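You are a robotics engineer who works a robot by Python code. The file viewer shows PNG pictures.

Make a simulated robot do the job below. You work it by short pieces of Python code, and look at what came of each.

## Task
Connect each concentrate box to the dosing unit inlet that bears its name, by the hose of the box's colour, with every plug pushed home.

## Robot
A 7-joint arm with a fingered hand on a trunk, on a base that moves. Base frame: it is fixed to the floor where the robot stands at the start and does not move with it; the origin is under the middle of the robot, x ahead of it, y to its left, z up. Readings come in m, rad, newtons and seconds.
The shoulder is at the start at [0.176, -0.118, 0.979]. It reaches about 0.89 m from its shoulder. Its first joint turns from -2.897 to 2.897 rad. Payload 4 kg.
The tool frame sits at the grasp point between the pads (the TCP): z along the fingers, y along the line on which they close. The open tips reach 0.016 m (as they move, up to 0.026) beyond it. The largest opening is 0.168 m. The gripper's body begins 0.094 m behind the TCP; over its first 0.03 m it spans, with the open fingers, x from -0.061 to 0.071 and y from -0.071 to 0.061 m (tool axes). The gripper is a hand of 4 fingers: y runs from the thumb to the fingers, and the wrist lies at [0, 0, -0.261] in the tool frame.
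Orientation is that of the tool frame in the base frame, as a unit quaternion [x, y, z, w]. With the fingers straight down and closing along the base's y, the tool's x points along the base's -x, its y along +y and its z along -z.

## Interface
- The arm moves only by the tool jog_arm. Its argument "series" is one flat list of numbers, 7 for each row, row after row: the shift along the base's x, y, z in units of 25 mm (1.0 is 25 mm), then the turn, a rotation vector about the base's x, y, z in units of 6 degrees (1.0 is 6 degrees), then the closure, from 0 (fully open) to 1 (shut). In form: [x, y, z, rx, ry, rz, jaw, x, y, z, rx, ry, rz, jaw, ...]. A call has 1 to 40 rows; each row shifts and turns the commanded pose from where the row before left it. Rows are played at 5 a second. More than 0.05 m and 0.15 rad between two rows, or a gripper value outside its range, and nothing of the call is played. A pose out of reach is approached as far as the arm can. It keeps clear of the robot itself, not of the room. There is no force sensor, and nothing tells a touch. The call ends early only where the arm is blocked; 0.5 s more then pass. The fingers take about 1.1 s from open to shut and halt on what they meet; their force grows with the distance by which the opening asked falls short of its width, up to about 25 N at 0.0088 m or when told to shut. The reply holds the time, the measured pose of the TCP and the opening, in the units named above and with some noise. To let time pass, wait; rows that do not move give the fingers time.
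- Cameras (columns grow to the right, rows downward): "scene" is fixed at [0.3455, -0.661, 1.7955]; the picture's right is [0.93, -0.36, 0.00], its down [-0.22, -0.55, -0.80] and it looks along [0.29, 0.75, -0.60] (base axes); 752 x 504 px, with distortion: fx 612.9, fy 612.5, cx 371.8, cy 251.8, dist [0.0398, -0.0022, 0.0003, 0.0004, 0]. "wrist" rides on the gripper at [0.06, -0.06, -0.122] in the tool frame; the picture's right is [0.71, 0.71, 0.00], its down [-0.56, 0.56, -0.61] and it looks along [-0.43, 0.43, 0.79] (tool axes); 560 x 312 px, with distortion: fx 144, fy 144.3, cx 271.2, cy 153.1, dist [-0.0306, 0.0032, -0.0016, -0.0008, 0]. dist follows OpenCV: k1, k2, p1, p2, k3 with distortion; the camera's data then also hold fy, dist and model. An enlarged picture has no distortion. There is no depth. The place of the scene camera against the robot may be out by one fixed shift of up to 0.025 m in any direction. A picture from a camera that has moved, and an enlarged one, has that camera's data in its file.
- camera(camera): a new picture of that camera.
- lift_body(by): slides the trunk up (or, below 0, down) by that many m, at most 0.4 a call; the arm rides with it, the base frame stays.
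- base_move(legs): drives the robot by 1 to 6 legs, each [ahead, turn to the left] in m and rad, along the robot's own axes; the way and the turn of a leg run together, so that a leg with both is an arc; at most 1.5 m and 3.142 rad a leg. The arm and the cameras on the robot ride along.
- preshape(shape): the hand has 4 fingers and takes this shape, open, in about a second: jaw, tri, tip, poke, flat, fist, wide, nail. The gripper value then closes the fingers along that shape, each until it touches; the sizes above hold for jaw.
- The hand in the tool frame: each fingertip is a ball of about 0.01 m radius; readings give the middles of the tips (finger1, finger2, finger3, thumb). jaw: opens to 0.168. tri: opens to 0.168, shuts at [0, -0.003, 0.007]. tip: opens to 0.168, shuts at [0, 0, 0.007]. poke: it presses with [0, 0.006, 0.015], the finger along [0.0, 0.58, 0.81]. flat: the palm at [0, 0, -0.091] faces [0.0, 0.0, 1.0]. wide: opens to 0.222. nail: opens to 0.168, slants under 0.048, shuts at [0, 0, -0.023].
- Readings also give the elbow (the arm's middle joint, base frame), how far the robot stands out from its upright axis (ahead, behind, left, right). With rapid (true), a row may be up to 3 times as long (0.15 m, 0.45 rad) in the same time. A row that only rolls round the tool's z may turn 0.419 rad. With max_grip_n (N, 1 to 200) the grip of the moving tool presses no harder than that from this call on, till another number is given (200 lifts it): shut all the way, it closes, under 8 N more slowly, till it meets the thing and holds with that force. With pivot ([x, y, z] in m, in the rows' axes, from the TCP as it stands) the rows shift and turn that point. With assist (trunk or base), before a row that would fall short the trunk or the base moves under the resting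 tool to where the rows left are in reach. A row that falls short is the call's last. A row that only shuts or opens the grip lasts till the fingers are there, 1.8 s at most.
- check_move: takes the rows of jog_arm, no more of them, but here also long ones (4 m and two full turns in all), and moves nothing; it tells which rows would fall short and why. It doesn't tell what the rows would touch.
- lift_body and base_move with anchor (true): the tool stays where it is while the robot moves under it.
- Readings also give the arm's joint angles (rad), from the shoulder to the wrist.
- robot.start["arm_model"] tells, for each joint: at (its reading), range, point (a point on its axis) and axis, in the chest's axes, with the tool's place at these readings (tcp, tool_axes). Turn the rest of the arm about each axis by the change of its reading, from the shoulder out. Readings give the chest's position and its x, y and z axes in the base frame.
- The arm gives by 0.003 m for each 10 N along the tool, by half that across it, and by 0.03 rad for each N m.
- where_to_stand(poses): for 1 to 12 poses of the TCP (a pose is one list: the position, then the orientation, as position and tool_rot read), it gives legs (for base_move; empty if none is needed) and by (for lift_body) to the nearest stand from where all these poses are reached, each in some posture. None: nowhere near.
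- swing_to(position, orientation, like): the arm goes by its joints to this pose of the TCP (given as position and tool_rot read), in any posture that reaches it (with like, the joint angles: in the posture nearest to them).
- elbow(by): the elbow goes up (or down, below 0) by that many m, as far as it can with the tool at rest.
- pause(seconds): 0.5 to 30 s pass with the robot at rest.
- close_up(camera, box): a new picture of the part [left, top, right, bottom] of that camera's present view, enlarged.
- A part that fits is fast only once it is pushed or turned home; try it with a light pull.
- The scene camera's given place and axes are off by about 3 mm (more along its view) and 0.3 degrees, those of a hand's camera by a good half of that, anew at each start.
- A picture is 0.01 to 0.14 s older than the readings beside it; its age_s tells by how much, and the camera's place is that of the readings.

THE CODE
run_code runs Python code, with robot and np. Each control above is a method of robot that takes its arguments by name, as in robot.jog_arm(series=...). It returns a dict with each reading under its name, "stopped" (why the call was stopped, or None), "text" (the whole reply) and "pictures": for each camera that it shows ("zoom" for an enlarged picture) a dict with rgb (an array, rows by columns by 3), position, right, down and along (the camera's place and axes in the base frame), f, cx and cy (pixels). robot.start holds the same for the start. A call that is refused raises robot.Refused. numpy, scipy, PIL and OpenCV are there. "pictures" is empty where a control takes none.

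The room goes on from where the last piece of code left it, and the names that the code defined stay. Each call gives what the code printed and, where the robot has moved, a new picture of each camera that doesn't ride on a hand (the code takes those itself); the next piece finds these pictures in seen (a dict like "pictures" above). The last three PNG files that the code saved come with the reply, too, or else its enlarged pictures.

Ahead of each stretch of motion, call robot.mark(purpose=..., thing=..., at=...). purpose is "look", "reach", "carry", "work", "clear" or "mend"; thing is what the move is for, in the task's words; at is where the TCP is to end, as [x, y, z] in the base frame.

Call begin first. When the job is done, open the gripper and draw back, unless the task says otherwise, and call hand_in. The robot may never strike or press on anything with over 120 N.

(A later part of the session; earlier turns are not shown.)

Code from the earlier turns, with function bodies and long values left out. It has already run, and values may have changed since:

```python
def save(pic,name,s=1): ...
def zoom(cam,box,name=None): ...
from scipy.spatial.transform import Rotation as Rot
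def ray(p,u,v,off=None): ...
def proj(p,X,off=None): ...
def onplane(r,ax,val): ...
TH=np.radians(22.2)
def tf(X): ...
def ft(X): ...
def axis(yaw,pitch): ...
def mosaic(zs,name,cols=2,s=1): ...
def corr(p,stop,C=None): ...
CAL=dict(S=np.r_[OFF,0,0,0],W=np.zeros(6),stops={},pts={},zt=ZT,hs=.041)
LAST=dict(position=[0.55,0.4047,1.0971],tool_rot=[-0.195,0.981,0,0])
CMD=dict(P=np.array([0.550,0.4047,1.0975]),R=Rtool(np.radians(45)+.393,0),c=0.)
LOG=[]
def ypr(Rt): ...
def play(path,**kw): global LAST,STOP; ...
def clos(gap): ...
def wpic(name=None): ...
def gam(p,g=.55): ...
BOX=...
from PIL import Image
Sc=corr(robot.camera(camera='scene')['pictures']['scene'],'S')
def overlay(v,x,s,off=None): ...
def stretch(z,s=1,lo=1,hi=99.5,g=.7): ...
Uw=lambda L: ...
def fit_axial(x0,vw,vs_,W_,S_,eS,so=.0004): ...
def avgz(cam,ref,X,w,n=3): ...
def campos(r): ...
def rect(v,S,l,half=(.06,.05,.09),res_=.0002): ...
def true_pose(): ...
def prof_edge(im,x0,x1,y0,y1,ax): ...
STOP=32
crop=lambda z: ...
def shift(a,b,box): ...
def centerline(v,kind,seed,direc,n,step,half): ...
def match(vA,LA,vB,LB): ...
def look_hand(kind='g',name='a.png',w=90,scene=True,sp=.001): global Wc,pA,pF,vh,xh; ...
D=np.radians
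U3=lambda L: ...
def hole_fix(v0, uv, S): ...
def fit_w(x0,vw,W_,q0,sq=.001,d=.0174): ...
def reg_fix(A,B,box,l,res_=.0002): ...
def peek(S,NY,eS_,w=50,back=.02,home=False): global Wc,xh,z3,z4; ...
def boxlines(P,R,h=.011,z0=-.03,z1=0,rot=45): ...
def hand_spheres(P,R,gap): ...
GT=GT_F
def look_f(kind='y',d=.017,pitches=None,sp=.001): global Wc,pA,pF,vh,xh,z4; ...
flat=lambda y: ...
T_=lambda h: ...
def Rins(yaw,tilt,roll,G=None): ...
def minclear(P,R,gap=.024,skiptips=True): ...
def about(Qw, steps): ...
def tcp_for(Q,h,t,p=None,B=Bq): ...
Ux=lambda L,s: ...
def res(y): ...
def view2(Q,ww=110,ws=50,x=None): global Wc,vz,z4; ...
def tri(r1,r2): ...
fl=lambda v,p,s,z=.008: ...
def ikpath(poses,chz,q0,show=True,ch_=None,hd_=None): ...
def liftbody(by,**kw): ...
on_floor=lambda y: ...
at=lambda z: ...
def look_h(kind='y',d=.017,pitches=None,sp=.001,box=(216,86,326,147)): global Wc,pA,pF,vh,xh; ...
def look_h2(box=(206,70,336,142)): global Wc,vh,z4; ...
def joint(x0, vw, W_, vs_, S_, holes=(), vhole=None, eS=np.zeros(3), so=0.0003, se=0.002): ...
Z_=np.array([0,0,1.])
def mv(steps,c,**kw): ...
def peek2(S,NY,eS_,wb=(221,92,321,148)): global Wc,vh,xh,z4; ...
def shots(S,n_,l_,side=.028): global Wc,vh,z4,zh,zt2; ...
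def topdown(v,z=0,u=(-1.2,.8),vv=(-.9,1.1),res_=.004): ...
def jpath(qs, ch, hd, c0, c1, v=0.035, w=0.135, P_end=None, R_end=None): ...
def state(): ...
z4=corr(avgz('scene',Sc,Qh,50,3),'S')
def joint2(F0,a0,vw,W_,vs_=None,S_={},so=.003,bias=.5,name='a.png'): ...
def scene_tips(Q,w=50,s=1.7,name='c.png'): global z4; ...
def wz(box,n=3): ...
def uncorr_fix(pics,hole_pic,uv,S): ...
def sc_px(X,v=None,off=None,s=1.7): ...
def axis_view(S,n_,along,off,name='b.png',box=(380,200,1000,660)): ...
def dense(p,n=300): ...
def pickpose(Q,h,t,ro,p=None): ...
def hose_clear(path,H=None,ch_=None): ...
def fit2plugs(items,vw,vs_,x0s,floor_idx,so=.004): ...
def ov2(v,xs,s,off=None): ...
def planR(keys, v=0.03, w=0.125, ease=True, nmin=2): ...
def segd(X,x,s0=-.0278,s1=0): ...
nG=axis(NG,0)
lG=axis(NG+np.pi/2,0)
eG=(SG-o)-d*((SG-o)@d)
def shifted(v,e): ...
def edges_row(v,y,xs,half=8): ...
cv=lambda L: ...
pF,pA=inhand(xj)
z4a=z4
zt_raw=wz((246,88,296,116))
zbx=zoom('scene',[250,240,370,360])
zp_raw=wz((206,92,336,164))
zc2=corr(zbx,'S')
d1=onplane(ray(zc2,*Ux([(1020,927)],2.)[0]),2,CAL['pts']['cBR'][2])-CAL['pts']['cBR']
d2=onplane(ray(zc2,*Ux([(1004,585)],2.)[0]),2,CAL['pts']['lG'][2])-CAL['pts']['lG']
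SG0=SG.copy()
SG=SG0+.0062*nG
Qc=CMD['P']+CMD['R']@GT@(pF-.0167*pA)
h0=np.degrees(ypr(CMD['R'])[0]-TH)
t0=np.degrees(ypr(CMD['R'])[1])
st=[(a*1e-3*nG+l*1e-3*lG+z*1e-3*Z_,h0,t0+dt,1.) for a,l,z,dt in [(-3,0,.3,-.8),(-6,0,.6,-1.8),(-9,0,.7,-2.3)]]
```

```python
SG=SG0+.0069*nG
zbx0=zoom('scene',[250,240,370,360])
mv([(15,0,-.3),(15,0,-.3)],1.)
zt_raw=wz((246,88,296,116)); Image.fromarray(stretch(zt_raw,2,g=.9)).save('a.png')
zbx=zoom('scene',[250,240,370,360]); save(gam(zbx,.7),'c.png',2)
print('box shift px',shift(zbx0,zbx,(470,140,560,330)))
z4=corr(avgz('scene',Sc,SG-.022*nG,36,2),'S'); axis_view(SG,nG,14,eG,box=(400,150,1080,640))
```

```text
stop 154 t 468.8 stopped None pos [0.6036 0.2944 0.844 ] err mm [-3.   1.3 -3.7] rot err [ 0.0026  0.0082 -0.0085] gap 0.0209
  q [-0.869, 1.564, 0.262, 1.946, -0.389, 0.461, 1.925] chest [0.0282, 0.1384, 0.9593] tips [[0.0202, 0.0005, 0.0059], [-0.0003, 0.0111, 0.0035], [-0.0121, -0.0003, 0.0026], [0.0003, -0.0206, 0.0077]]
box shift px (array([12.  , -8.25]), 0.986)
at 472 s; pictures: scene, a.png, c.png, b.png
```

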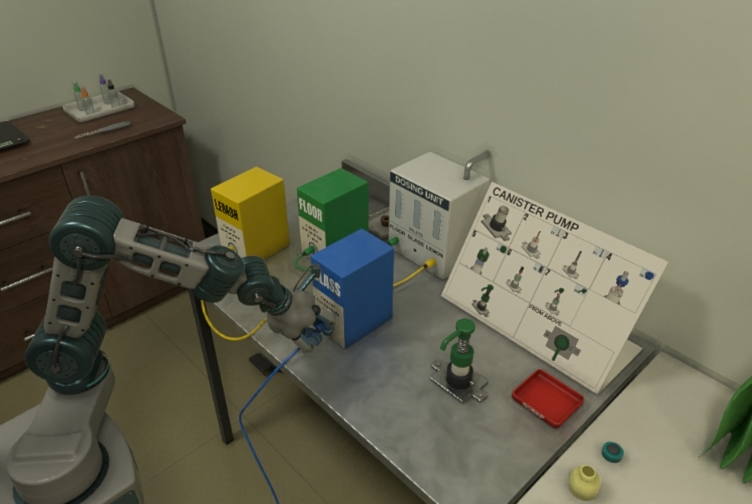

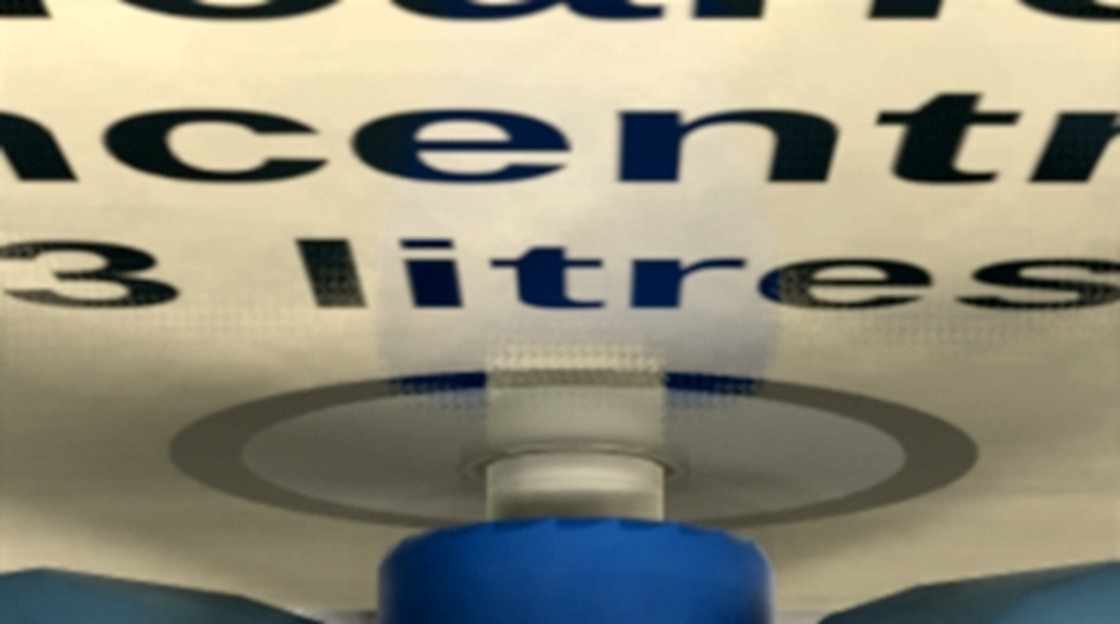

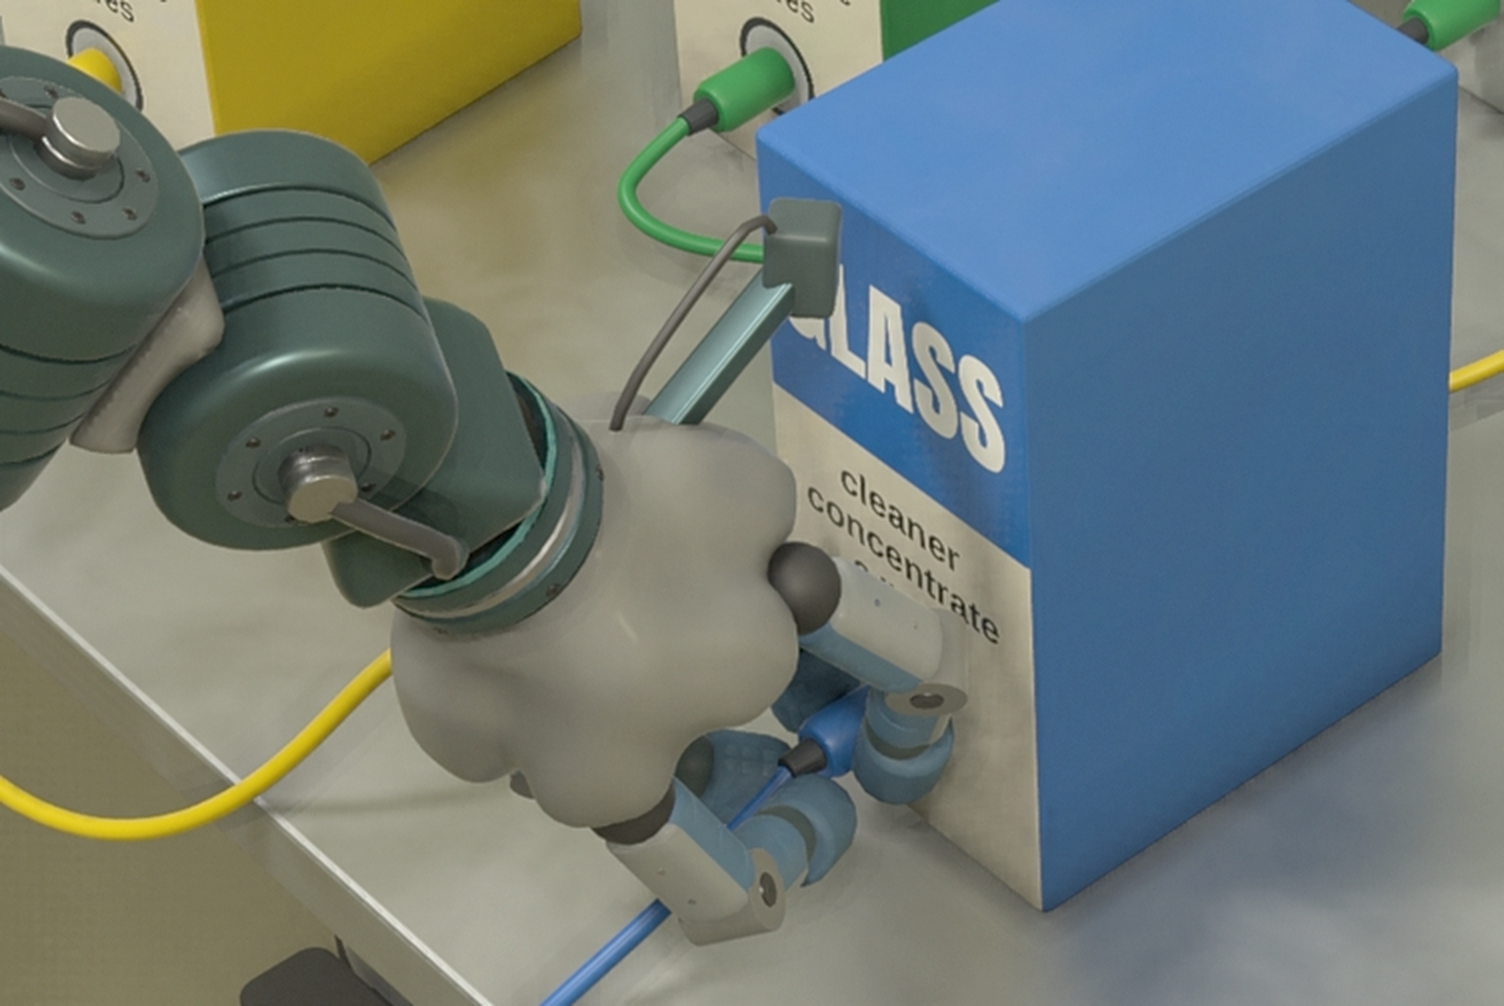

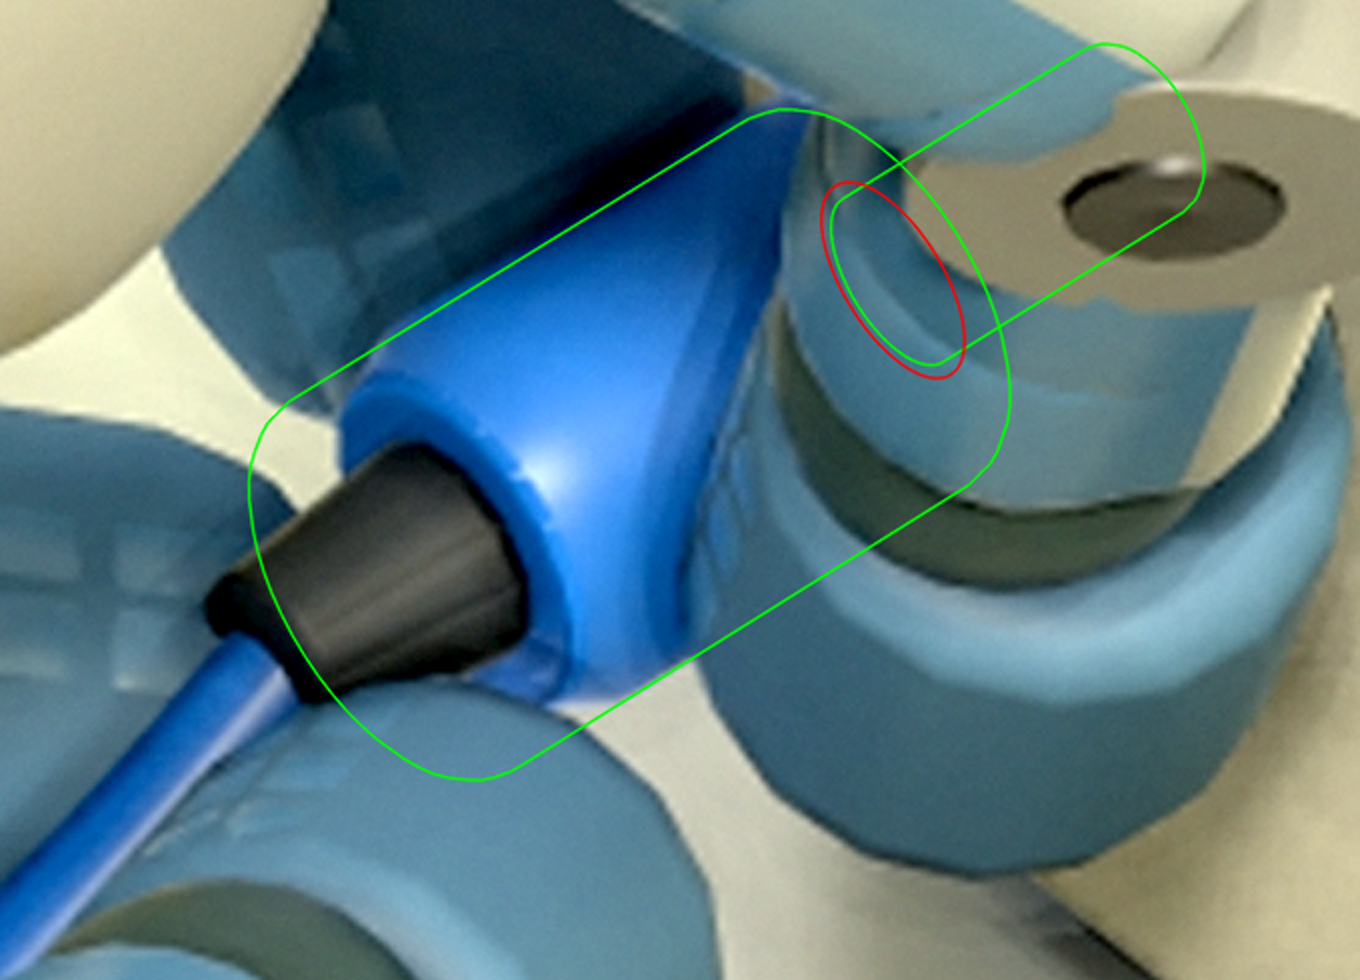

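```python
for s,P,R,Pm,Rm,r in LOG:
    y=ypr(R); z=P[2]
    if .83<z<.86:
        n_=axis(y[0],0); l_=axis(y[0]+np.pi/2,0); e=(Pm-P)*1e3; re=Rot.from_matrix(Rm@R.T).as_rotvec()
        print(s,'P',tf(P).round(4),'h %.0f t %.1f'%((np.degrees(y[0]-TH)+180)%360-180,np.degrees(y[1])),'err a %.1f l %.1f z %.1f'%(e@n_,e@l_,e[2]),'meas',tf(Pm).round(4),'rot l %.1f'%(re@l_*1e3),'chest',tf(r['chest position']).round(4),'gap',r['finger_gap'])
```

```text
2] h 120 t -5.0 err a 0.6 l 1.3 z -1.7 meas [0.6602 0.1819 0.8375] rot l 4.8 chest [0.2243 0.1182 1.0581] gap 0.0321
9 P [0.6218 0.0457 0.848 ] h 179 t -12.0 err a 1.4 l -0.7 z -1.7 meas [0.6204 0.0464 0.8463] rot l 1.2 chest [0.2239 0.1194 1.0588] gap 0.0322
10 P [0.6415 0.0461 0.8491] h -180 t -9.0 err a 3.0 l -0.6 z -1.2 meas [0.6385 0.0467 0.8479] rot l 7.9 chest [0.2238 0.1194 1.0588] gap 0.0322
11 P [0.648  0.0461 0.8493] h -180 t -10.0 err a 2.5 l 0.6 z -0.6 meas [0.6455 0.0455 0.8487] rot l 0.9 chest [0.2237 0.1193 1.0588] gap 0.0322
12 P [0.651  0.0461 0.8503] h -180 t -16.0 err a 3.3 l -0.1 z -0.3 meas [0.6478 0.0462 0.85  ] rot l 2.9 chest [0.2234 0.1194 1.0588] gap 0.0322
13 P [0.6475 0.0461 0.8501] h -180 t -20.0 err a 1.0 l 0.6 z 0.8 meas [0.6464 0.0455 0.8509] rot l 6.3 chest [0.2237 0.1195 1.0588] gap 0.0401
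14 P [0.6457 0.0502 0.834 ] h 174 t -31.0 err a 1.0 l 1.2 z -1.0 meas [0.6446 0.0491 0.833 ] rot l 4.2 chest [0.2239 0.1194 1.0591] gap 0.0439
16 P [ 0.9454 -0.0268  0.8534] h -85 t -0.0 err a 0.5 l -3.8 z 0.8 meas [ 0.9417 -0.0276  0.8542] rot l 2.6 chest [0.2226 0.1178 1.0582] gap 0.0439
17 P [ 0.9454 -0.0268  0.8534] h -85 t -0.0 err a -0.5 l -2.2 z -0.7 meas [ 0.9431 -0.0265  0.8527] rot l 2.6 chest [0.2237 0.1199 1.0597] gap 0.0439
20 P [0.9763 0.1685 0.8473] h 177 t -11.0 err a 0.6 l 0.5 z -0.7 meas [0.9756 0.168  0.8466] rot l 4.9 chest [0.2241 0.1182 1.0593] gap 0.029
21 P [0.9649 0.1253 0.848 ] h -114 t -2.0 err a 0.9 l 0.2 z 0.3 meas [0.9647 0.1244 0.8483] rot l 7.1 chest [0.224  0.118  1.0598] gap 0.0438
32 P [0.8057 0.2891 0.8445] h 175 t -62.0 err a 0.8 l 1.4 z 1.1 meas [0.8048 0.2878 0.8456] rot l 6.2 chest [0.2231 0.1184 1.0585] gap 0.0179
33 P [0.8167 0.2906 0.8438] h 175 t -62.0 err a 3.0 l 0.6 z 0.7 meas [0.8137 0.2903 0.8445] rot l 4.7 chest [0.2228 0.1184 1.0585] gap 0.0179
34 P [0.8292 0.2909 0.8418] h 175 t -62.0 err a 7.9 l 1.1 z 1.5 meas [0.8212 0.2904 0.8433] rot l 7.8 chest [0.2224 0.1182 1.0584] gap 0.0179
35 P [0.8342 0.291  0.8403] h 175 t -62.0 err a 8.5 l 2.4 z 1.5 meas [0.8255 0.2892 0.8418] rot l 10.4 chest [0.2222 0.1182 1.0584] gap 0.0179
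36 P [0.8362 0.291  0.8403] h 175 t -62.0 err a 10.4 l 2.5 z 1.3 meas [0.8256 0.2894 0.8416] rot l 8.7 chest [0.2219 0.1182 1.0584] gap 0.0179
37 P [0.8247 0.2908 0.8413] h 175 t -62.0 err a -0.0 l 0.6 z 0.9 meas [0.8247 0.2902 0.8422] rot l 11.0 chest [0.2233 0.1184 1.0582] gap 0.018
38 P [0.8262 0.2908 0.8413] h 175 t -62.0 err a 0.6 l -0.3 z 0.1 meas [0.8256 0.2911 0.8414] rot l 6.2 chest [0.2229 0.1185 1.0582] gap 0.0459
43 P [0.7035 0.2599 0.8369] h -122 t -1.0 err a 1.4 l -1.1 z -0.8 meas [0.7018 0.2593 0.8361] rot l 0.5 chest [0.2234 0.1192 1.0573] gap 0.042
44 P [0.6788 0.3106 0.8385] h -61 t -2.0 err a 0.2 l -1.8 z -0.4 meas [0.6773 0.3095 0.8381] rot l 3.3 chest [0.2235 0.1193 1.0568] gap 0.0417
51 P [0.9733 0.1682 0.8384] h 178 t -35.0 err a 1.4 l 1.5 z 1.7 meas [0.9719 0.1668 0.8401] rot l 1.2 chest [0.2225 0.1185 1.056 ] gap 0.0239
52 P [0.9917 0.1684 0.8434] h 177 t -32.0 err a 1.4 l 2.1 z 1.8 meas [0.9901 0.1663 0.8452] rot l 9.0 chest [0.2224 0.1184 1.056 ] gap 0.0239
53 P [1.0037 0.1686 0.8434] h 177 t -32.0 err a 4.8 l 1.0 z 1.2 meas [0.9989 0.1678 0.8446] rot l 4.1 chest [0.2221 0.1185 1.056 ] gap 0.0239
54 P [1.0152 0.1686 0.8434] h 177 t -32.0 err a 8.7 l 1.0 z 1.1 meas [1.0064 0.168  0.8445] rot l 0.4 chest [0.2216 0.118  1.0559] gap 0.0227
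55 P [1.0237 0.1686 0.8434] h 177 t -32.0 err a 11.5 l 2.8 z 0.7 meas [1.0121 0.1663 0.8441] rot l -0.7 chest [0.2211 0.118  1.055 ] gap 0.0226
56 P [1.0255 0.1686 0.8434] h 177 t -32.0 err a 12.9 l 2.9 z 0.7 meas [1.0124 0.1663 0.8441] rot l -1.2 chest [0.2208 0.118  1.055 ] gap 0.0227
57 P [1.0125 0.1686 0.8434] h 177 t -32.0 err a 0.8 l 1.3 z 0.6 meas [1.0116 0.1674 0.844 ] rot l 10.0 chest [0.2228 0.1178 1.0614] gap 0.0226
58 P [1.0095 0.1686 0.8434] h 177 t -32.0 err a 2.8 l 1.0 z -0.6 meas [1.0066 0.1677 0.8428] rot l 8.0 chest [0.2232 0.1176 1.0611] gap 0.0417
63 P [ 0.6621 -0.1141  0.8388] h 100 t 1.0 err a 0.6 l 2.5 z -0.9 meas [ 0.6595 -0.1139  0.8379] rot l 11.3 chest [0.2234 0.1189 1.0579] gap 0.0422
88 P [ 0.7586 -0.1055  0.841 ] h 33 t 7.0 err a -0.8 l -0.4 z 0.4 meas [ 0.7582 -0.1062  0.8414] rot l 7.2 chest [0.2247 0.1189 1.0596] gap 0.0288
107 P [0.9693 0.0342 0.8573] h -0 t 23.0 err a -0.7 l 1.8 z -2.9 meas [0.9686 0.036  0.8544] rot l 7.2 chest [0.2247 0.1175 1.0592] gap 0.0296
108 P [0.9693 0.0342 0.8573] h -0 t 23.0 err a -0.7 l 1.7 z -2.9 meas [0.9686 0.0359 0.8544] rot l 7.2 chest [0.2246 0.1174 1.0592] gap 0.0274
109 P [0.9939 0.0344 0.844 ] h -2 t 32.3 err a -2.1 l 1.6 z -1.3 meas [0.9919 0.0361 0.8427] rot l 5.3 chest [0.224  0.1185 1.0573] gap 0.0272
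110 P [1.0034 0.035  0.8445] h -2 t 32.3 err a -3.4 l 1.7 z -1.6 meas [1.0001 0.0369 0.8429] rot l 7.8 chest [0.2218 0.1197 1.0584] gap 0.0273
111 P [0.9975 0.035  0.8445] h -2 t 34.3 err a -1.2 l 1.2 z -1.9 meas [0.9963 0.0363 0.8426] rot l 5.8 chest [0.2236 0.1184 1.0584] gap 0.0273
112 P [0.9993 0.0358 0.8458] h -2 t 34.3 err a -1.7 l 0.3 z -3.3 meas [0.9976 0.0361 0.8425] rot l 8.6 chest [0.2238 0.1184 1.0583] gap 0.0273
113 P [1.0055 0.036  0.8459] h -2 t 34.3 err a -2.4 l 2.0 z -2.7 meas [1.0032 0.0381 0.8432] rot l 4.8 chest [0.2233 0.1183 1.0584] gap 0.0273
114 P [1.0085 0.036  0.8436] h -2 t 34.3 err a -2.0 l 0.8 z 0.1 meas [1.0064 0.0369 0.8437] rot l 4.2 chest [0.2232 0.1184 1.0583] gap 0.0276
115 P [1.0165 0.036  0.8436] h -2 t 34.3 err a -7.3 l 1.3 z -0.7 meas [1.0092 0.0375 0.8429] rot l 5.8 chest [0.2224 0.1186 1.0586] gap 0.0269
116 P [1.0235 0.036  0.8428] h -2 t 34.3 err a -8.2 l 1.2 z -1.6 meas [1.0153 0.0374 0.8412] rot l 5.8 chest [0.2225 0.1185 1.0586] gap 0.0268
117 P [1.026  0.036  0.8425] h -2 t 34.3 err a -10.4 l 1.2 z -1.3 meas [1.0156 0.0374 0.8412] rot l 5.8 chest [0.2213 0.1183 1.0585] gap 0.0268
118 P [1.0145 0.036  0.8431] h -2 t 34.3 err a 0.8 l 1.7 z -0.7 meas [1.0153 0.0377 0.8424] rot l 1.0 chest [0.2242 0.1183 1.0584] gap 0.0257
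128 P [0.6293 0.4163 0.8492] h 6 t 35.0 err a -0.3 l 2.5 z -1.3 meas [0.6287 0.4188 0.8479] rot l 1.7 chest [-0.0449  0.1169  0.9629] gap 0.0275
129 P [0.655  0.4204 0.8475] h 7 t 35.5 err a 1.4 l 2.2 z -0.8 meas [0.6561 0.4227 0.8467] rot l 6.9 chest [-0.0449  0.1169  0.9629] gap 0.0275
130 P [0.6558 0.4202 0.8475] h 7 t 37.3 err a 1.2 l 1.5 z -3.2 meas [0.6568 0.4219 0.8443] rot l 11.5 chest [-0.0446  0.1169  0.9629] gap 0.0275
131 P [0.6622 0.4216 0.8486] h 7 t 37.3 err a 0.2 l 3.0 z -3.0 meas [0.662  0.4245 0.8456] rot l 5.8 chest [-0.0449  0.1168  0.9629] gap 0.0274
132 P [0.6761 0.4228 0.8479] h 7 t 37.3 err a -5.1 l 2.9 z -2.8 meas [0.6707 0.4251 0.8451] rot l 7.9 chest [-0.0441  0.1162  0.9623] gap 0.027
133 P [0.6821 0.4235 0.8476] h 7 t 37.3 err a -5.8 l 2.1 z -0.6 meas [0.676  0.4249 0.847 ] rot l 13.2 chest [-0.0441  0.1163  0.9623] gap 0.0267
134 P [0.6726 0.4224 0.8471] h 7 t 37.3 err a 3.0 l 2.9 z -1.9 meas [0.6753 0.4257 0.8452] rot l 0.2 chest [-0.0436  0.1171  0.9629] gap 0.0262
148 P [0.6133 0.0413 0.848 ] h 0 t 28.6 err a 1.9 l 3.3 z -3.3 meas [0.6152 0.0447 0.8447] rot l 2.7 chest [0.0791 0.1178 0.959 ] gap 0.0214
149 P [0.6388 0.0418 0.8473] h 0 t 30.2 err a 0.9 l 3.6 z -4.0 meas [0.6398 0.0453 0.8433] rot l 5.9 chest [0.0789 0.1177 0.959 ] gap 0.0214
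150 P [0.6424 0.042  0.8481] h 0 t 31.2 err a 0.7 l 3.2 z -4.2 meas [0.6431 0.0453 0.8439] rot l 1.5 chest [0.0791 0.1178 0.959 ] gap 0.0214
151 P [0.6484 0.0421 0.8482] h 0 t 31.2 err a -0.4 l 3.0 z -5.0 meas [0.648  0.0451 0.8432] rot l 7.1 chest [0.0788 0.1176 0.959 ] gap 0.0209
152 P [0.6665 0.0422 0.8466] h 0 t 34.5 err a -4.9 l 2.3 z -3.5 meas [0.6616 0.0444 0.8431] rot l 12.1 chest [0.0775 0.1174 0.9592] gap 0.0207
153 P [0.6574 0.0422 0.848 ] h 0 t 32.2 err a 3.1 l 2.9 z -4.1 meas [0.6605 0.0451 0.8439] rot l 1.5 chest [0.0781 0.1173 0.9589] gap 0.0202
154 P [0.6724 0.0422 0.8477] h 0 t 32.2 err a -2.3 l 2.4 z -3.7 meas [0.6701 0.0445 0.844 ] rot l 6.6 chest [0.0784 0.1175 0.9593] gap 0.0209
at 472 s; pictures: none, as the robot has not moved
```

```python
SG=SG0+.0152*nG
def twist(steps,Qc,n_,l_,c=1.,**kw):
    R0=CMD['R'].copy(); q=R0.T@(Qc-CMD['P']); out=[]
    for a,l,z,ro in steps:
        R=Rot.from_rotvec(n_*D(ro)).as_matrix()@R0; out.append((Qc+a*1e-3*n_+l*1e-3*l_+z*1e-3*Z_-R@q,R,c))
    return out
Qc=CMD['P']+CMD['R']@GT@(pF-.0167*pA)
ro=[0,4,8,4,0,-4,-8,-4,0,4,8,4,0,0]
al=[1.2,2.0,2.4,2.7,2.9,3.1,3.3,3.5,3.7,3.9,4.1,4.3,4.5,4.5]
path=twist([(a,0,-min(1.0,.5*(i+1)),r_) for i,(a,r_) in enumerate(zip(al,ro))],Qc,nG,lG)
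zbx0=zbx
play(path)
zt_raw=wz((246,88,296,116)); Image.fromarray(stretch(zt_raw,2,g=.9)).save('a.png')
zbx=zoom('scene',[250,240,370,360])
print('box shift px',shift(zbx0,zbx,(490,140,580,330)),'(per mm along: 1.55,-1.0)')
z4=corr(avgz('scene',Sc,SG-.022*nG,36,2),'S'); axis_view(SG,nG,14,eG,box=(330,200,1010,690))
e=(np.array(LAST['position'])-CMD['P'])*1e3; print('err',e@nG,e@lG,e[2])
```

```text
stop 155 t 478.4 stopped None pos [0.6068 0.2968 0.844 ] err mm [-4.   2.  -2.7] rot err [ 0.0043  0.011  -0.0036] gap 0.0209
  q [-0.86, 1.553, 0.267, 1.929, -0.394, 0.471, 1.932] chest [0.0281, 0.1391, 0.9558] tips [[0.0202, 0.0005, 0.0059], [-0.0003, 0.0111, 0.0035], [-0.0121, -0.0003, 0.0026], [0.0003, -0.0206, 0.0077]]
box shift px (array([0., 0.]), 0.995) (per mm along: 1.55,-1.0)
err -2.9443213050495767 3.3436201252264524 -2.667894965747153
at 481 s; pictures: scene, a.png, b.png
```

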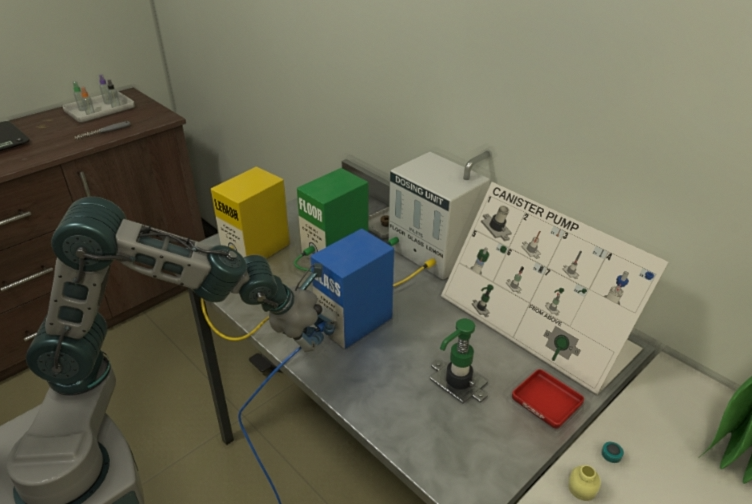

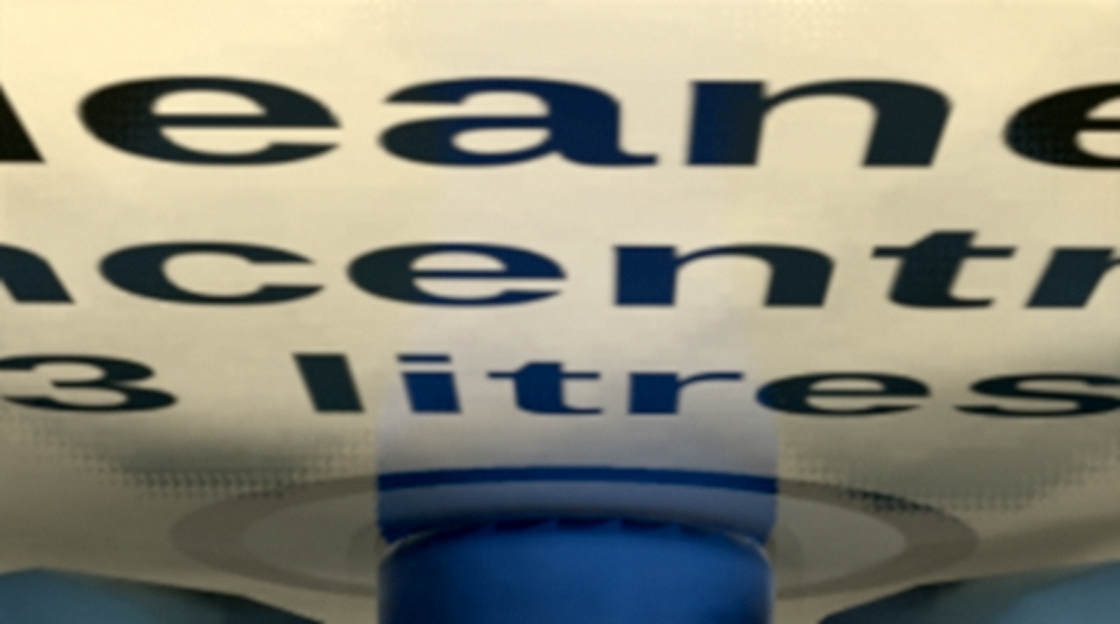

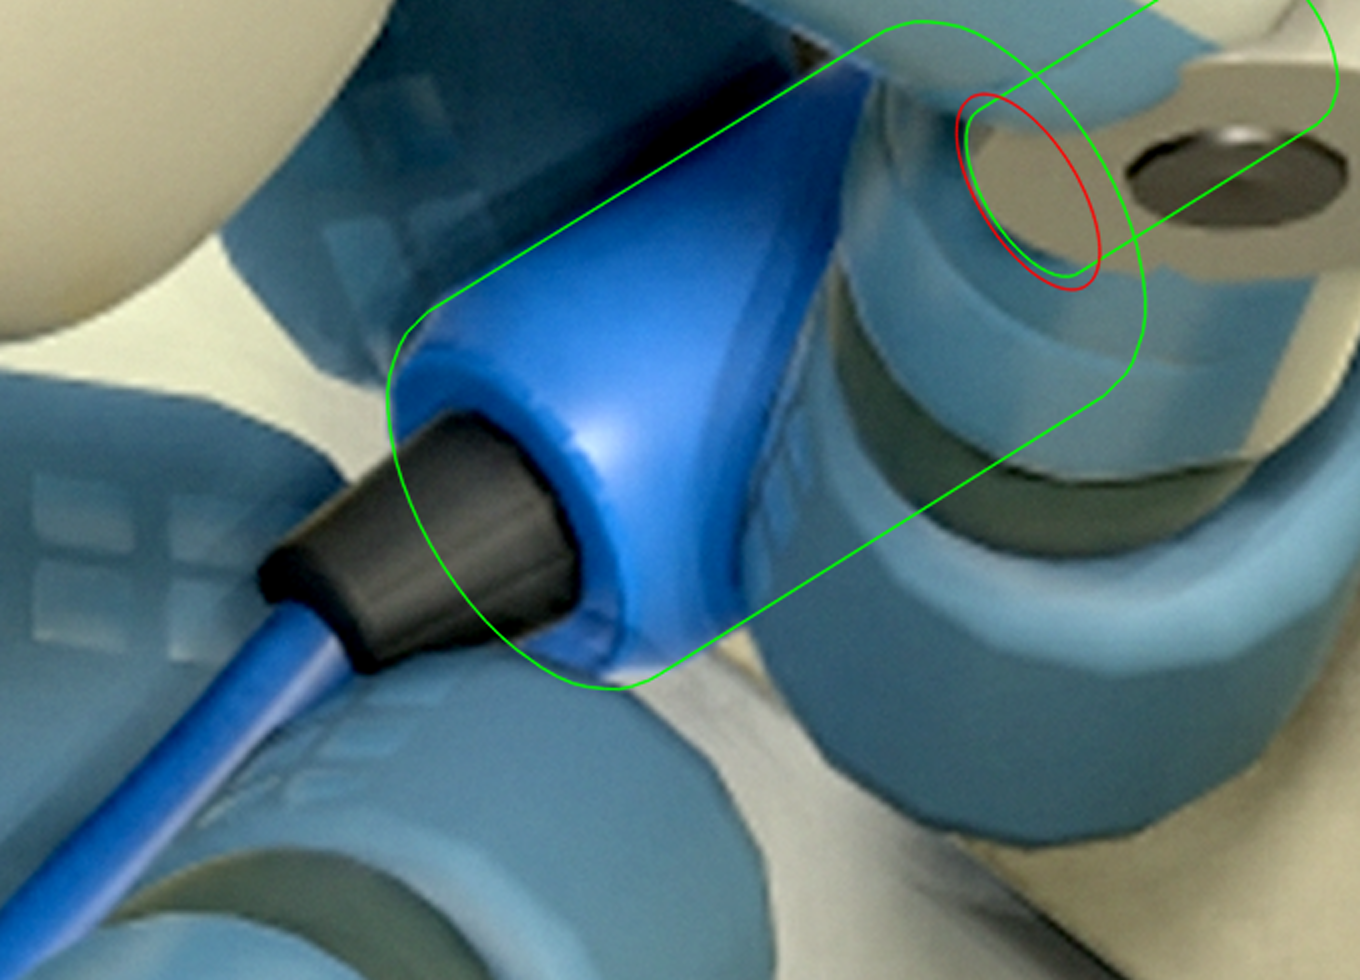

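```python
robot.mark(purpose='work',thing='press the blue plug home in the GLASS box and try it with a light pull',at=[float(v) for v in CMD['P']-.007*nG])
z4b=z4; zbx0=zbx; zt0=zt_raw
Qc=CMD['P']+CMD['R']@GT@(pF-.0167*pA)
play(twist([(1.2,0,0,-2.5),(2.2,0,0,0),(2.5,0,0,0)],Qc,nG,lG))
zt1=wz((246,88,296,116),2); zbx=zoom('scene',[250,240,370,360]); z4=corr(avgz('scene',Sc,SG-.022*nG,36,2),'S')
print('press: box shift px',shift(zbx0,zbx,(490,140,580,330)),'plug shift px (6.3/mm)',shift(z4b,z4,(290,225,375,310)))
z4c=z4; zbx0=zbx
mv([(-3.5,0,.3),(-7,0,.6),(-10,0,.8)],1.)
zt2_=wz((246,88,296,116),2); zbx=zoom('scene',[250,240,370,360]); z4=corr(avgz('scene',Sc,SG-.022*nG,36,2),'S')
print('pull: box shift px',shift(zbx0,zbx,(490,140,580,330)),'plug shift px',shift(z4c,z4,(290,225,375,310)))
e=(np.array(LAST['position'])-CMD['P'])*1e3; print('err',e@nG,e@lG,e[2])
mosaic([stretch(v,1.4,g=.8) for v in (zt0,zt1,zt2_)],'a.png',2); axis_view(SG,nG,14,eG,box=(330,200,1010,690))
```

```text
stop 156 t 482.2 stopped None pos [0.608  0.298  0.8437] err mm [-5.1  2.2 -3. ] rot err [-0.0029  0.0062 -0.0041] gap 0.0209
  q [-0.86, 1.543, 0.271, 1.925, -0.38, 0.469, 1.93] chest [0.0278, 0.1389, 0.9558] tips [[0.0202, 0.0005, 0.0059], [-0.0003, 0.0111, 0.0035], [-0.0121, -0.0003, 0.0026], [0.0003, -0.0206, 0.0077]]
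press: box shift px (array([ 2.25, -1.25]), 0.996) plug shift px (6.3/mm) (array([ 9.5 , -5.75]), 0.996)
stop 157 t 485.0 stopped None pos [0.6069 0.2967 0.8445] err mm [ 3.   4.7 -3. ] rot err [-0.0012 -0.0009 -0.0003] gap 0.0198
  q [-0.864, 1.555, 0.258, 1.943, -0.387, 0.457, 1.922] chest [0.0289, 0.139, 0.9568] tips [[0.0202, 0.0005, 0.0059], [-0.0003, 0.0111, 0.0035], [-0.0121, -0.0003, 0.0026], [0.0, -0.0214, 0.0071]]
pull: box shift px (array([0., 0.]), 0.996) plug shift px (array([-1.75, -1.75]), 0.879)
err 4.610254050836039 3.2131535374350118 -2.96789496574712
at 486 s; pictures: scene, a.png, b.png
```

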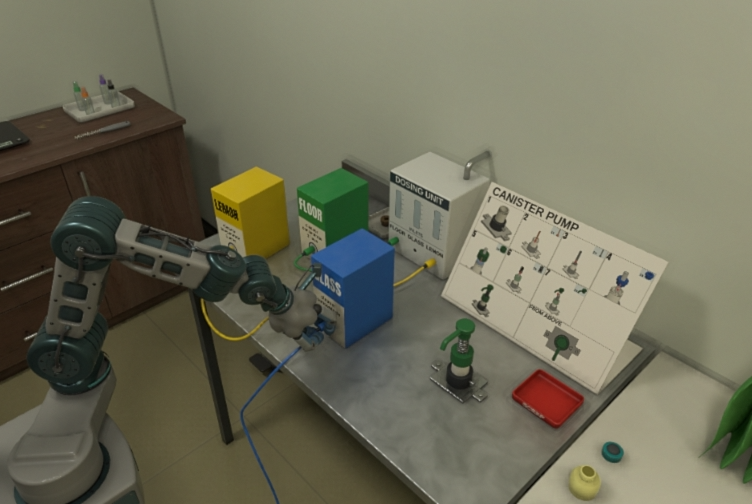

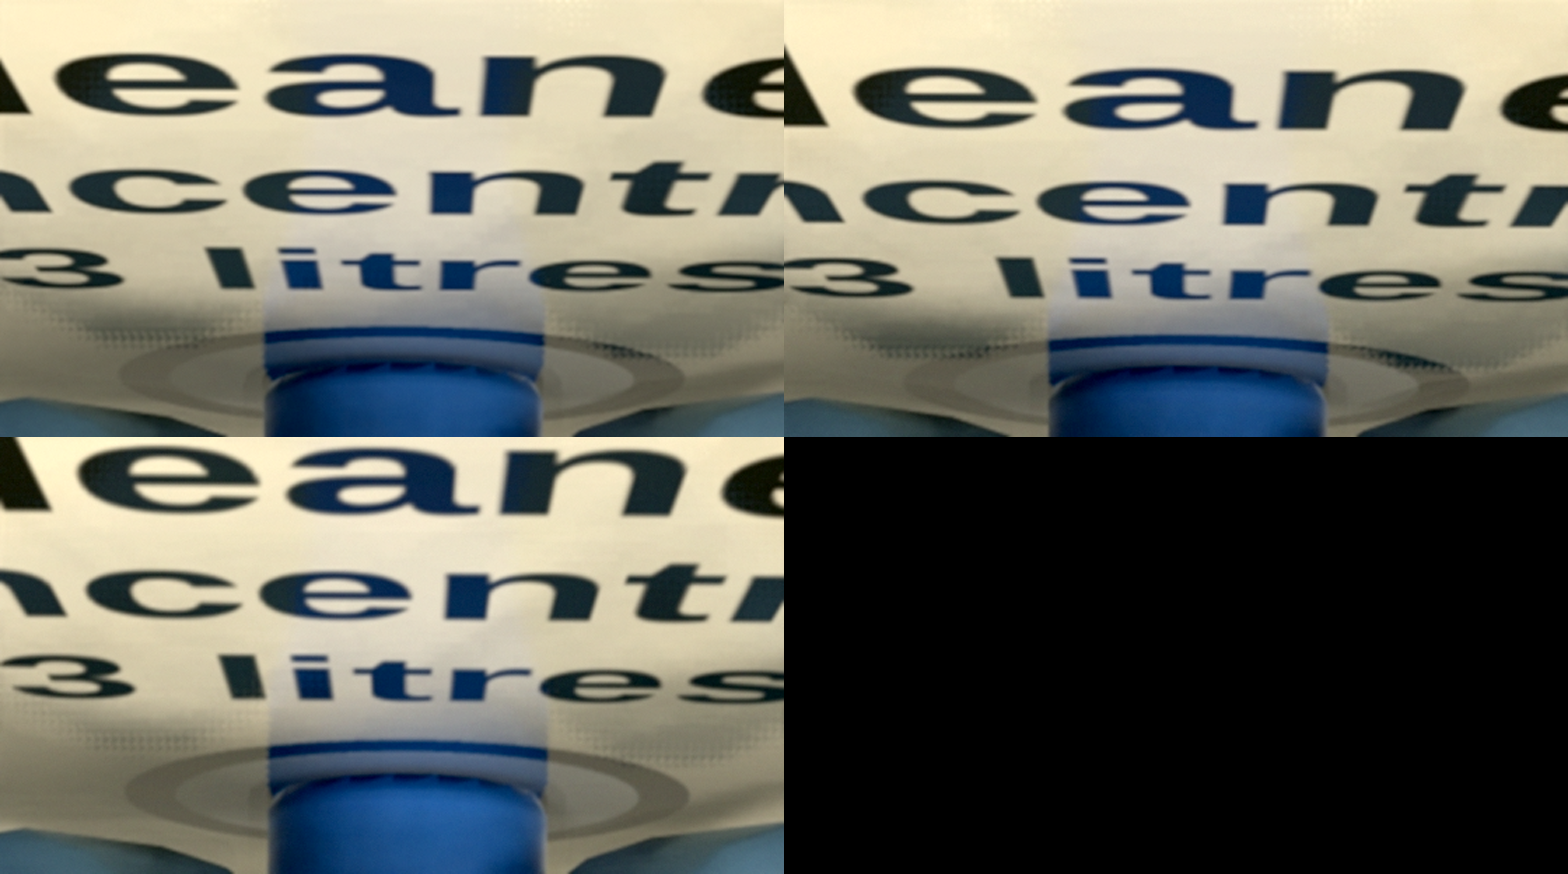

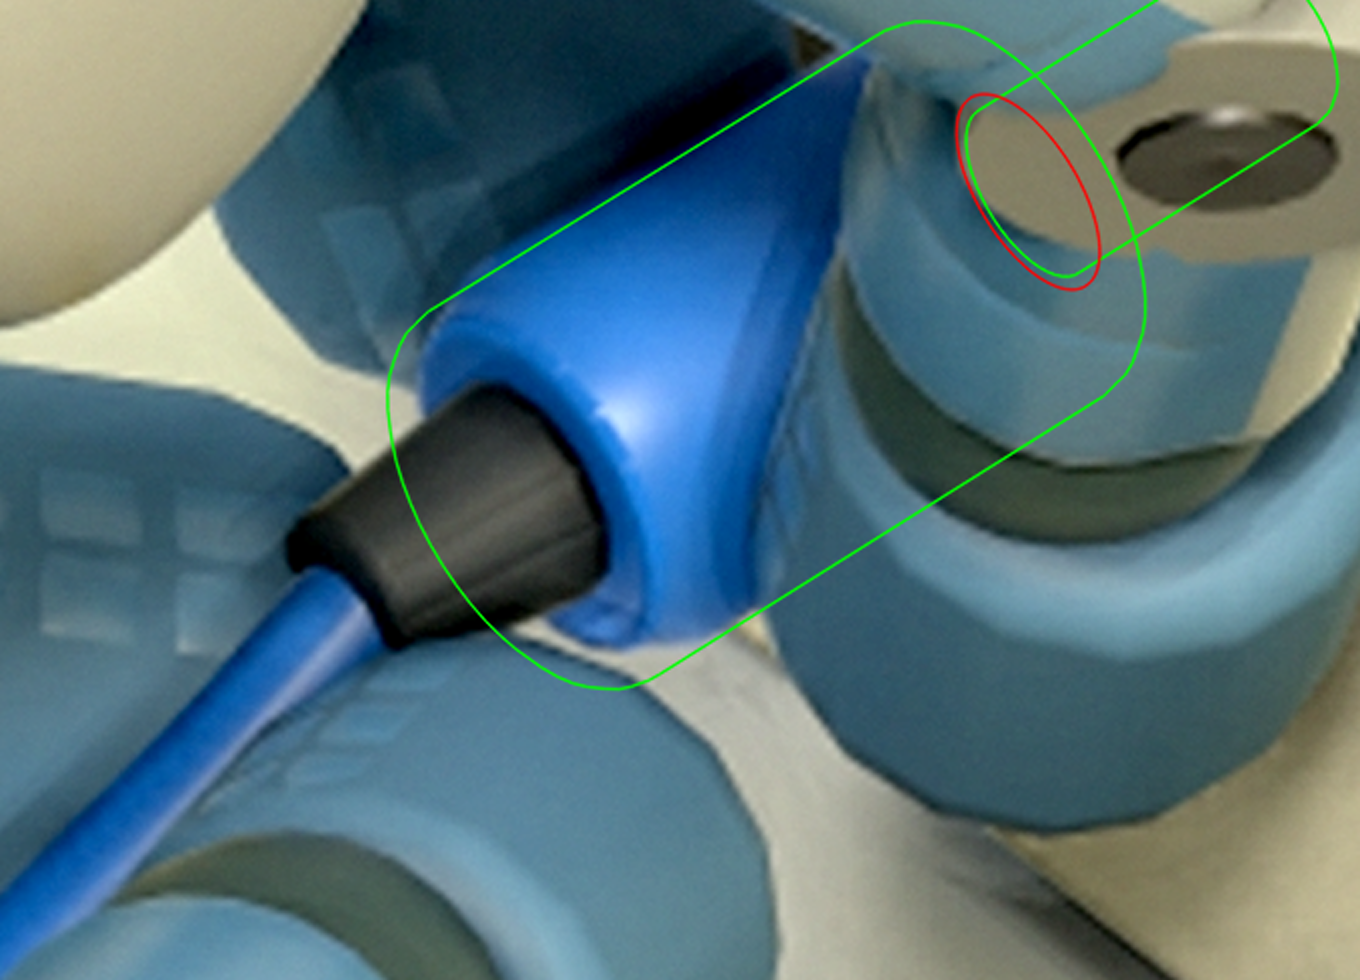

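```python
SG=SG0+.0166*nG; CAL['pts']['Gbox']=SG
b=list(BOX['blue']); print(b); b[0]+=.0166; b[1]+=.0166; BOX['blue']=tuple(b)
P0=CMD['P'].copy(); R0=CMD['R'].copy()
robot.mark(purpose='clear',thing='blue plug in the GLASS box',at=[float(v) for v in P0-.02*nG+[0,0,.045]])
rel=[(P0+a*1e-3*nG+[0,0,z*1e-3],R0,clos(g)) for a,z,g in [(1.5,0,.020),(0,0,.031),(-2.5,0,.040),(-4,1,.044),(-6,8,.044),(-11,23,.044),(-20,45,.046)]]
play(rel)
W=wpic(); save(gam(W),'b.png',2)
z=zoom('scene',[180,240,420,504]); save(gam(z,.7),'a.png',1.6)
```

```text
[0.6895, 0.841, -0.007, 0.097, 1.006, 0]
stop 158 t 488.5 stopped None pos [0.5844 0.2871 0.8871] err mm [-0.9  2.7 -5.4] rot err [ 0.0009  0.0054 -0.0031] gap 0.0464
  q [-0.848, 1.599, 0.12, 1.955, -0.45, 0.592, 1.951] chest [0.0287, 0.1393, 0.9568] tips [[0.0322, 0.0005, 0.0065], [-0.0006, 0.0326, 0.0071], [-0.0323, -0.0002, 0.0066], [0.0, -0.0327, 0.0077]]
at 489 s; pictures: scene, b.png, a.png
```

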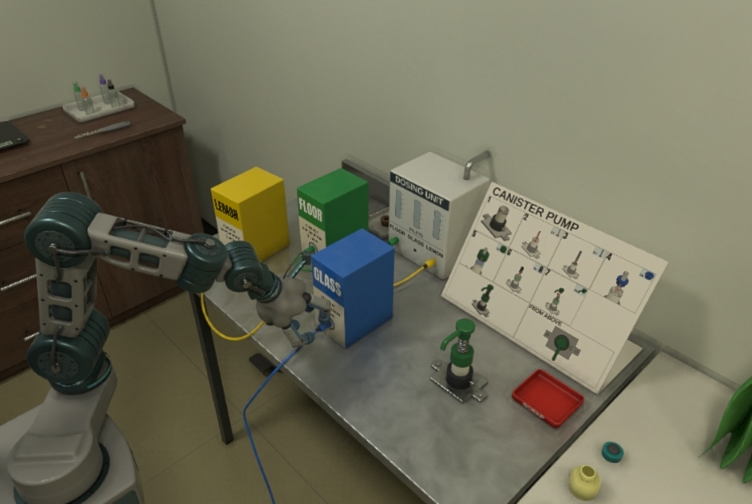

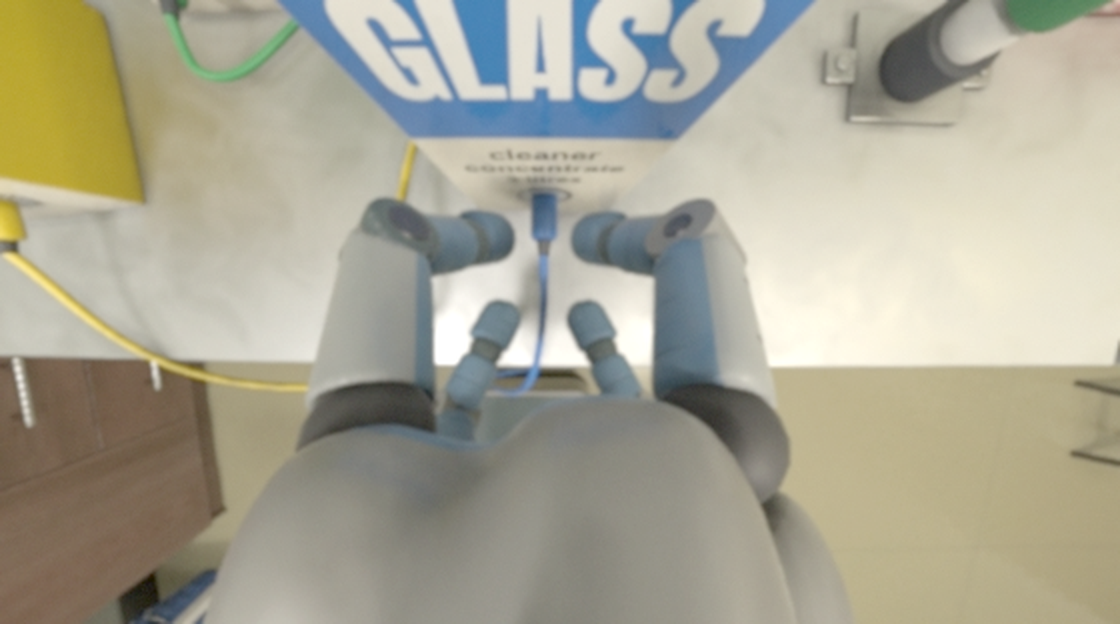

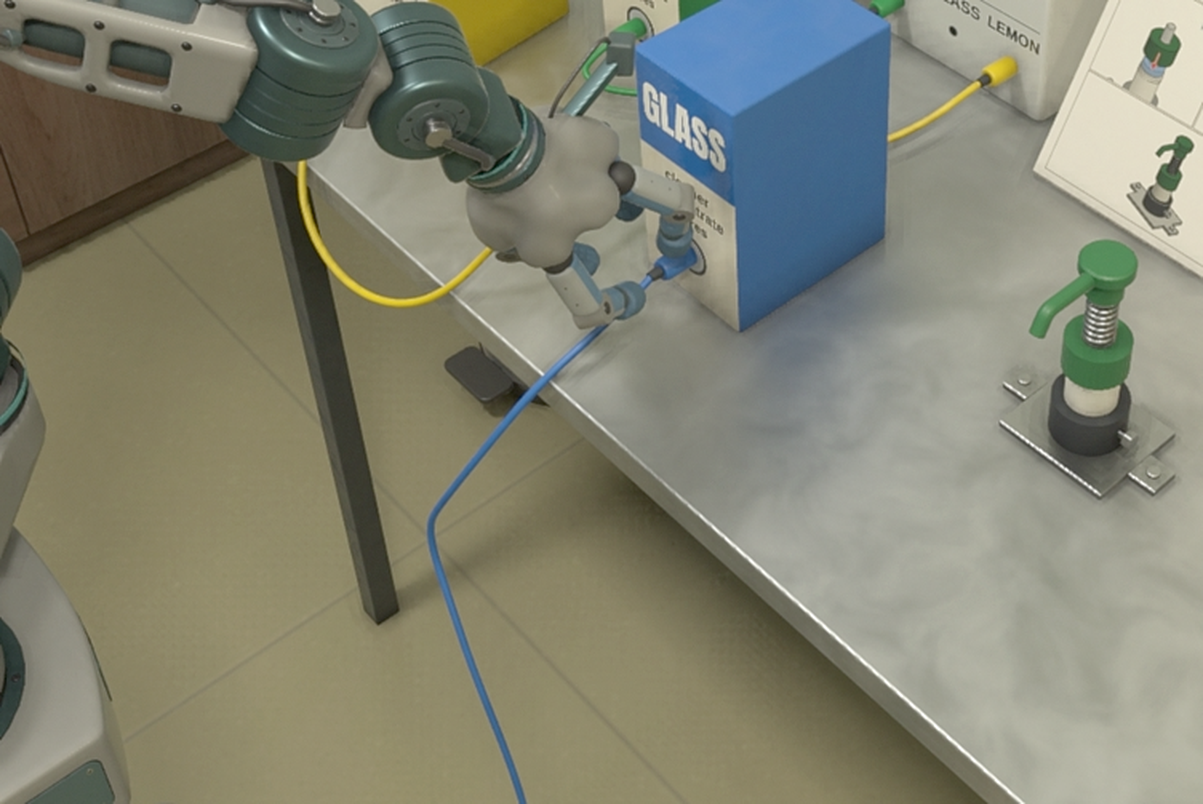

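```python
v1=corr(wz((222,160,302,205)),STOP); Image.fromarray(stretch(v1,2,g=.8)).save('a.png')
zc=corr(z,'S')
sp=np.array([(600,332),(550,375),(500,430),(460,480),(435,512),(431,535),(445,590),(470,660),(497,730),(522,800)],float)
for q in sp:
    r_=ray(zc,*Ux([q],1.6)[0]); print(q,[tf(onplane(r_,2,zz)).round(3)[:2].tolist() for zz in (.8,.7,.6,.5,.4,.3)])
```

```text
[600. 332.] [[0.636, 0.065], [0.692, 0.148], [0.748, 0.23], [0.804, 0.313], [0.861, 0.395], [0.917, 0.478]]
[550. 375.] [[0.584, 0.056], [0.635, 0.138], [0.686, 0.219], [0.737, 0.301], [0.788, 0.383], [0.839, 0.464]]
[500. 430.] [[0.529, 0.039], [0.574, 0.118], [0.619, 0.198], [0.664, 0.278], [0.71, 0.358], [0.755, 0.438]]
[460. 480.] [[0.484, 0.021], [0.524, 0.099], [0.565, 0.177], [0.606, 0.255], [0.646, 0.333], [0.687, 0.412]]
[435. 512.] [[0.456, 0.01], [0.494, 0.087], [0.532, 0.164], [0.57, 0.241], [0.608, 0.318], [0.646, 0.395]]
[431. 535.] [[0.444, -0.004], [0.48, 0.072], [0.517, 0.147], [0.554, 0.223], [0.59, 0.299], [0.627, 0.374]]
[445. 590.] [[0.426, -0.046], [0.461, 0.026], [0.496, 0.097], [0.53, 0.168], [0.565, 0.24], [0.6, 0.311]]
[470. 660.] [[0.408, -0.099], [0.441, -0.033], [0.474, 0.033], [0.507, 0.099], [0.54, 0.165], [0.573, 0.231]]
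[497. 730.] [[0.392, -0.149], [0.423, -0.088], [0.454, -0.027], [0.486, 0.033], [0.517, 0.094], [0.548, 0.155]]
[522. 800.] [[0.376, -0.195], [0.405, -0.139], [0.435, -0.083], [0.465, -0.027], [0.494, 0.029], [0.524, 0.085]]
at 489 s; pictures: a.png
```

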